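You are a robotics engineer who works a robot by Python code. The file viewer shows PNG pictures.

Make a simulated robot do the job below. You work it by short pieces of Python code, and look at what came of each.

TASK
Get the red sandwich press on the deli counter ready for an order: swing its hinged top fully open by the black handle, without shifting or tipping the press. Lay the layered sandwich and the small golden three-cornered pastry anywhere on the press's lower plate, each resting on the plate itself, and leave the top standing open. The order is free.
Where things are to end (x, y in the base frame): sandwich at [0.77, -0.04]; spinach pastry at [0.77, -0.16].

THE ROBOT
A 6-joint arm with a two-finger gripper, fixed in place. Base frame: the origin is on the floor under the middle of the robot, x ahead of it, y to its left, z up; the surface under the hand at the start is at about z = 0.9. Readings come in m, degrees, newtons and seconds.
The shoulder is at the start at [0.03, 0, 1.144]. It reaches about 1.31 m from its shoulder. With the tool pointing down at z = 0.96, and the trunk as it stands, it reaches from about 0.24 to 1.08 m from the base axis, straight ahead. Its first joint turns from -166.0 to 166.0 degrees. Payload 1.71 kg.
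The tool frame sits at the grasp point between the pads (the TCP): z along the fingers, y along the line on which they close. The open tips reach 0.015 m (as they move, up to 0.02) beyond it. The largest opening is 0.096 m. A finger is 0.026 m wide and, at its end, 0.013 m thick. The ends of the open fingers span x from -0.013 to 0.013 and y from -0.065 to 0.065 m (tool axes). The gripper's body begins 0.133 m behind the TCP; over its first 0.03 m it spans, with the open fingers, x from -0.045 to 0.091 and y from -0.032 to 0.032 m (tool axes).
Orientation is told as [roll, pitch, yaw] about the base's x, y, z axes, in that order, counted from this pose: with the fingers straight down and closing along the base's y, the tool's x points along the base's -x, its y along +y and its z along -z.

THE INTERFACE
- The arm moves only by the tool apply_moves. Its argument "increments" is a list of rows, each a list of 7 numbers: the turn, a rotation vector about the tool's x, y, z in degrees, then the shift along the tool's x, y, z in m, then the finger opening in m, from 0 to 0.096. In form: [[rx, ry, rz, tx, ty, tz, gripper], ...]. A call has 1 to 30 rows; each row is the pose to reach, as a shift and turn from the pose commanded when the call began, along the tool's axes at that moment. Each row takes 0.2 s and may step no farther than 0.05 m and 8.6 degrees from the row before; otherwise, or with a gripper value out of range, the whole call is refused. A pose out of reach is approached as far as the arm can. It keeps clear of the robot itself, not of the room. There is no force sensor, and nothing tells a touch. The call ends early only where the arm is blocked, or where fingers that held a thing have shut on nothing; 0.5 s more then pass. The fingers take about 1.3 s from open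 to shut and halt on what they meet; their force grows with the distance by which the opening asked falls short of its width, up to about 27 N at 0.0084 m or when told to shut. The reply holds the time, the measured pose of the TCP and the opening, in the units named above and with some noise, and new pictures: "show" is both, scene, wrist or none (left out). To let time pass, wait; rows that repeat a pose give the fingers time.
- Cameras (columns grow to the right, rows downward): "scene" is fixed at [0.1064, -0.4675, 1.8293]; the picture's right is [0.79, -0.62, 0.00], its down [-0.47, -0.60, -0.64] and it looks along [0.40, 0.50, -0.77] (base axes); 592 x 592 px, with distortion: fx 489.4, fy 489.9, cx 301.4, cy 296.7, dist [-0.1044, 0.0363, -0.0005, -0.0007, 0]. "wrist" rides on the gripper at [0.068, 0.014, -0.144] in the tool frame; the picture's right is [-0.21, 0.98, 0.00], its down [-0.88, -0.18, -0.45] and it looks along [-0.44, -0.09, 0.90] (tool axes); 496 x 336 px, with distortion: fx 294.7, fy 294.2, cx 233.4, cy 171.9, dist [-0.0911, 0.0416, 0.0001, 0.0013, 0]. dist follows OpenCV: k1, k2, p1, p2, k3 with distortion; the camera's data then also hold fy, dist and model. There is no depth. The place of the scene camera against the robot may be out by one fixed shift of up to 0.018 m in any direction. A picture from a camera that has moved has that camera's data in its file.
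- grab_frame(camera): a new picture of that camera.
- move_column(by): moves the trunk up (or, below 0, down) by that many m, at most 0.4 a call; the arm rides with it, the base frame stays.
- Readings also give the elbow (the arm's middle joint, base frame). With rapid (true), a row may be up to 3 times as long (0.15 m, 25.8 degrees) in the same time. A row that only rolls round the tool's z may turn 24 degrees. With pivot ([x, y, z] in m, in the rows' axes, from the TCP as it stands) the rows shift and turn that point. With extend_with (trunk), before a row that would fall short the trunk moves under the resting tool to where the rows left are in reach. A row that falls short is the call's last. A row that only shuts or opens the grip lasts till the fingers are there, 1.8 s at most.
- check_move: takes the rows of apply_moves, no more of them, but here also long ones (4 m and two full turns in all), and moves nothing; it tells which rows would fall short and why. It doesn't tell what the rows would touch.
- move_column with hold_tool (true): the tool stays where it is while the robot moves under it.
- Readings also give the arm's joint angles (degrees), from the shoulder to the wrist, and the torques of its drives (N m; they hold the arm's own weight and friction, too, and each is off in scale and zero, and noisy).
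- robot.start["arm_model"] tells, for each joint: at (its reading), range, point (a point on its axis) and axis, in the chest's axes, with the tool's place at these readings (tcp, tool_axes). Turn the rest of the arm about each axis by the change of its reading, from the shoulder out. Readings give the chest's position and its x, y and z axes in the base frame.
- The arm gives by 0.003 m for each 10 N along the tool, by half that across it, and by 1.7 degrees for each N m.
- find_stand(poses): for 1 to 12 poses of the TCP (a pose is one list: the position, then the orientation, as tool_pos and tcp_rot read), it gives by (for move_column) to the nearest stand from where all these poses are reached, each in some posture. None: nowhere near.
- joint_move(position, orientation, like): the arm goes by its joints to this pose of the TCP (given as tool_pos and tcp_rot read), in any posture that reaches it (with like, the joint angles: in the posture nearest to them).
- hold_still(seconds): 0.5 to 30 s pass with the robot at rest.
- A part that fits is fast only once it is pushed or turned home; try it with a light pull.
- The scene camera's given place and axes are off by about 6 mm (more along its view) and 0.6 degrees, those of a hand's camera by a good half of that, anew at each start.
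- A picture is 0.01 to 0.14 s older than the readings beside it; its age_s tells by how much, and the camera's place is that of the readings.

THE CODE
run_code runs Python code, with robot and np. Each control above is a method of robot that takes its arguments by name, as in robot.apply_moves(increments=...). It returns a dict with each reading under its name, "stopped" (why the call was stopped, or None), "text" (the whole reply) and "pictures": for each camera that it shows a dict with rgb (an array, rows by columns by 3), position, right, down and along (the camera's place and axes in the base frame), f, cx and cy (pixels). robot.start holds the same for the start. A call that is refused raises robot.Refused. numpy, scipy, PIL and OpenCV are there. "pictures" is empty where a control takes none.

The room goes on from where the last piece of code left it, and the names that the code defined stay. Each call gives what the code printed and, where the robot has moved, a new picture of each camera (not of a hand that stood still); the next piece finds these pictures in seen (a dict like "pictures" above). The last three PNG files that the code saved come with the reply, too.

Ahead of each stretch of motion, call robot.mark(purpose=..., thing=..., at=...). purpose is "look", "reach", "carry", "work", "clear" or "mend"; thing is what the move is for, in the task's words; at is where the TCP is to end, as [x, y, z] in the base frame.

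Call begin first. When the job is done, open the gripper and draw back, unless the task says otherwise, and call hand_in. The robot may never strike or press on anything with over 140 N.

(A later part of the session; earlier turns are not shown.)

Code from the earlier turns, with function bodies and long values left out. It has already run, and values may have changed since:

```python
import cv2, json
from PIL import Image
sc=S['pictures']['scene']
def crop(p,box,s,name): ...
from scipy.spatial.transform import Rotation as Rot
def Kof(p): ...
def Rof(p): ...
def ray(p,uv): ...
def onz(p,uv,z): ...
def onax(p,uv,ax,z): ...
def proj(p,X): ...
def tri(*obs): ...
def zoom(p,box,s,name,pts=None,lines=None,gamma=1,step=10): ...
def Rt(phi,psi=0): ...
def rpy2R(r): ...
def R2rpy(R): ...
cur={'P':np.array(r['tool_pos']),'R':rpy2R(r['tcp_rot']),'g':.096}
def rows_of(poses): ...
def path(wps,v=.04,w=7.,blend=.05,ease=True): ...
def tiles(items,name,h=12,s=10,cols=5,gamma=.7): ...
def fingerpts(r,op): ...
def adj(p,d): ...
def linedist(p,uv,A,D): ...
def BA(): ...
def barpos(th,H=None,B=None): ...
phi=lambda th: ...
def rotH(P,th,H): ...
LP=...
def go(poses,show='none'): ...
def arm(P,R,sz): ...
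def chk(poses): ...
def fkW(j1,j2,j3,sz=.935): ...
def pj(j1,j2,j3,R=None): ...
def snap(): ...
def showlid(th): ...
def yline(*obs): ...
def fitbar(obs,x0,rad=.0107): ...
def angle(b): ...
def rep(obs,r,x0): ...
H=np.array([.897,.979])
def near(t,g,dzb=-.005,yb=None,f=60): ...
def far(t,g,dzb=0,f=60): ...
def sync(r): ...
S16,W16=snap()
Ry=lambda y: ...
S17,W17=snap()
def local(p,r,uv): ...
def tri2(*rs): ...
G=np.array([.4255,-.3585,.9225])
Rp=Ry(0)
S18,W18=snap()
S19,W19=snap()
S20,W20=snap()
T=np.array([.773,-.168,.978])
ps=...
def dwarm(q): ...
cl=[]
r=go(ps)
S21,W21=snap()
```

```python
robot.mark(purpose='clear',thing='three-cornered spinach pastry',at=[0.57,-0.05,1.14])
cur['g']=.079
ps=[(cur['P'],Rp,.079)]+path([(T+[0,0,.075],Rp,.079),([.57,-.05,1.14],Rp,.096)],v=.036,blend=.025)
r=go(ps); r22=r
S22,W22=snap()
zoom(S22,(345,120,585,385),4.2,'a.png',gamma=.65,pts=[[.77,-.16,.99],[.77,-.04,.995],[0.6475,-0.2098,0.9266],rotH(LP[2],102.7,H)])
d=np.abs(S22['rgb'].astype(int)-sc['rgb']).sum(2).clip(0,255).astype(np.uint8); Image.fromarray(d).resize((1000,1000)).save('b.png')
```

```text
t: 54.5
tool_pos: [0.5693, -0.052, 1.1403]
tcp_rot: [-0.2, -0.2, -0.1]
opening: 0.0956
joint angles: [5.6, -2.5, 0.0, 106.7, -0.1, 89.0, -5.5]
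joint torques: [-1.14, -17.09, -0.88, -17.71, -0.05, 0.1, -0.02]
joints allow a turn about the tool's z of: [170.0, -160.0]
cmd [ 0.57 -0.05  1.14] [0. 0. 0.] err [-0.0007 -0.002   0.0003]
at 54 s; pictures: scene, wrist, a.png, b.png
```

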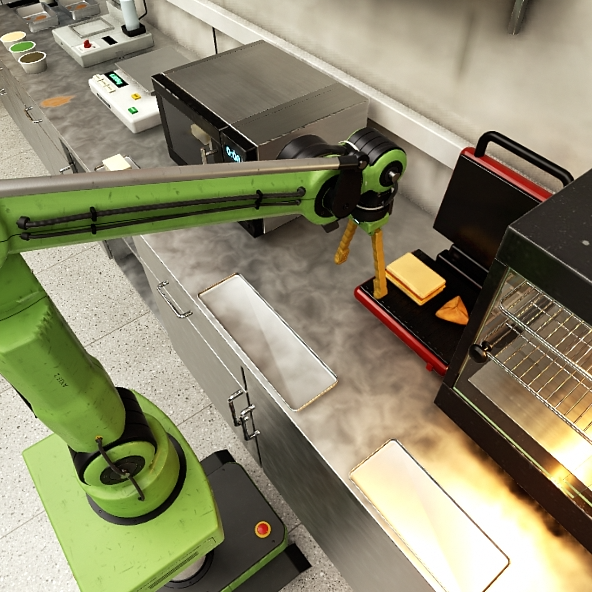

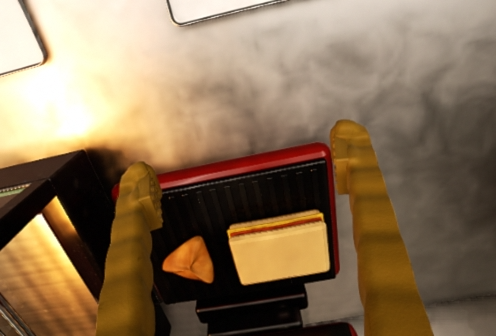

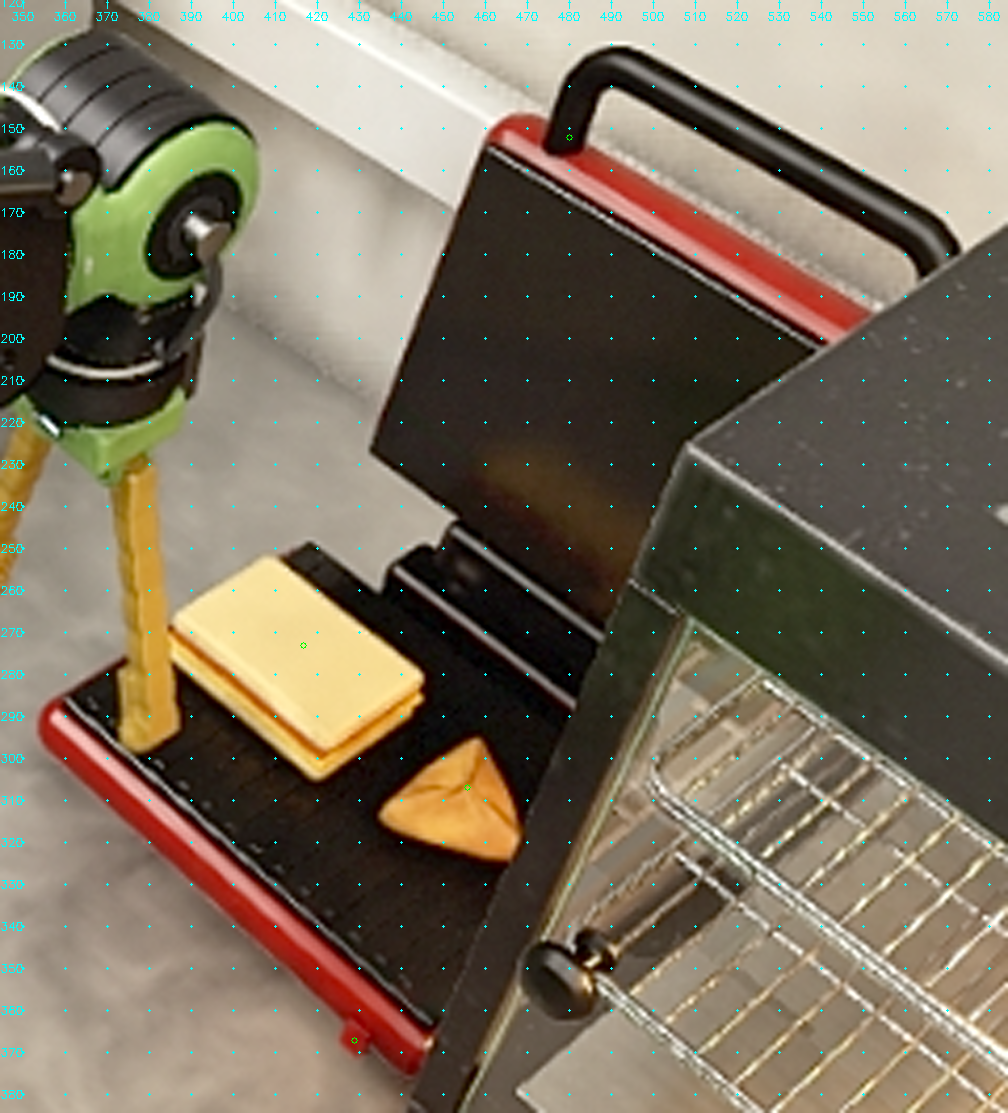

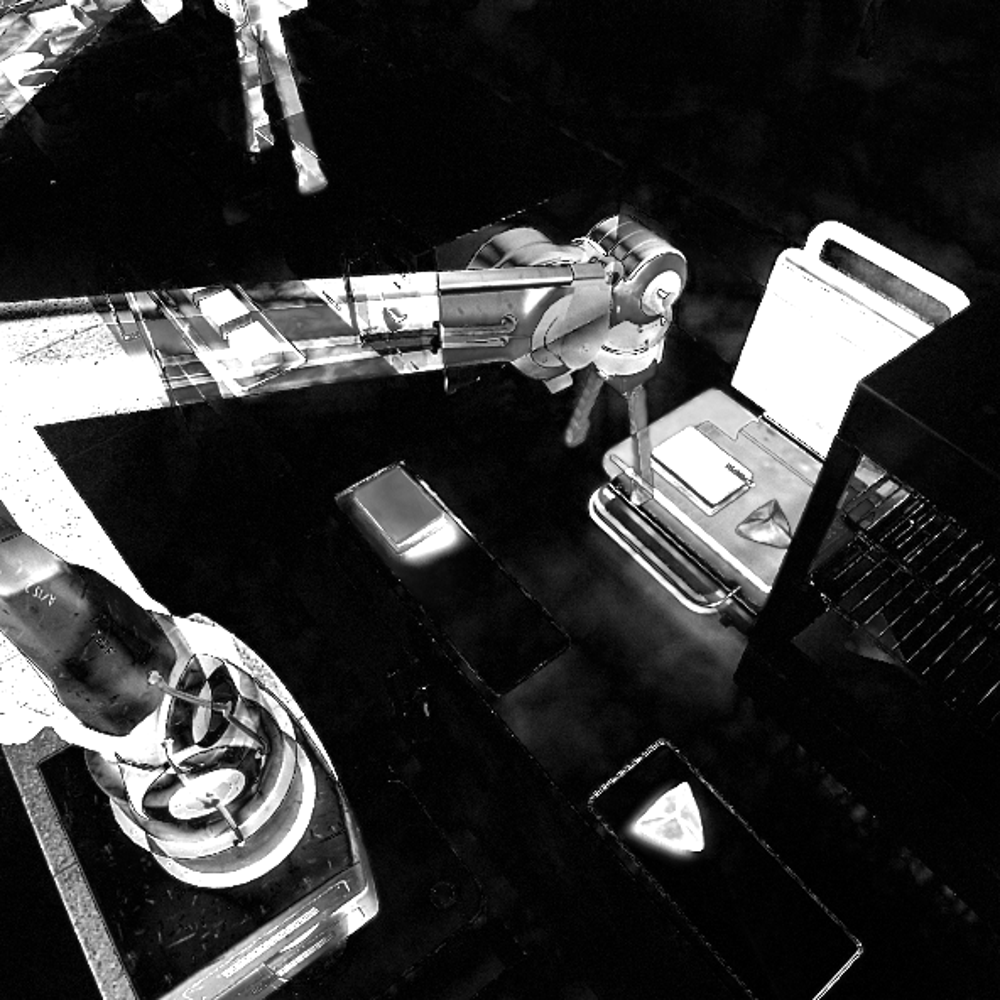

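```python
print('sandwich',np.mean([onz(S22,uv,.994) for uv in[(385.5,266.5),(408.5,251.5),(445,280.5),(422,297)]],0))
print('pastry',np.mean([onz(W22,uv,.974) for uv in[(199,236),(162,267),(212,283)]],0))
gr=lambda p,b: cv2.cvtColor(p['rgb'][b[1]:b[3],b[0]:b[2]],cv2.COLOR_RGB2GRAY).astype(np.float32)
for n,b in [('pastry tray a',(375,428,415,456)),('pastry tray b',(485,540,525,585)),('sandwich tray',(310,360,350,400)),('press foot',(422,362,442,380))]:
    _,M=cv2.findTransformECC(gr(sc,b),gr(S22,b),np.eye(2,3,dtype=np.float32),cv2.MOTION_TRANSLATION); print(n,M[:,2],'px')
```

```text
sandwich [ 0.7673 -0.0376  0.994 ]
pastry [ 0.7746 -0.1621  0.974 ]
pastry tray a [0.3323 0.2428] px
pastry tray b [0.381  0.3552] px
sandwich tray [0.0527 0.0532] px
press foot [-0.1763 -0.6708] px
at 54 s; pictures: none, as the robot has not moved
```

Request:
hand_in()

```text
Handed in.
```

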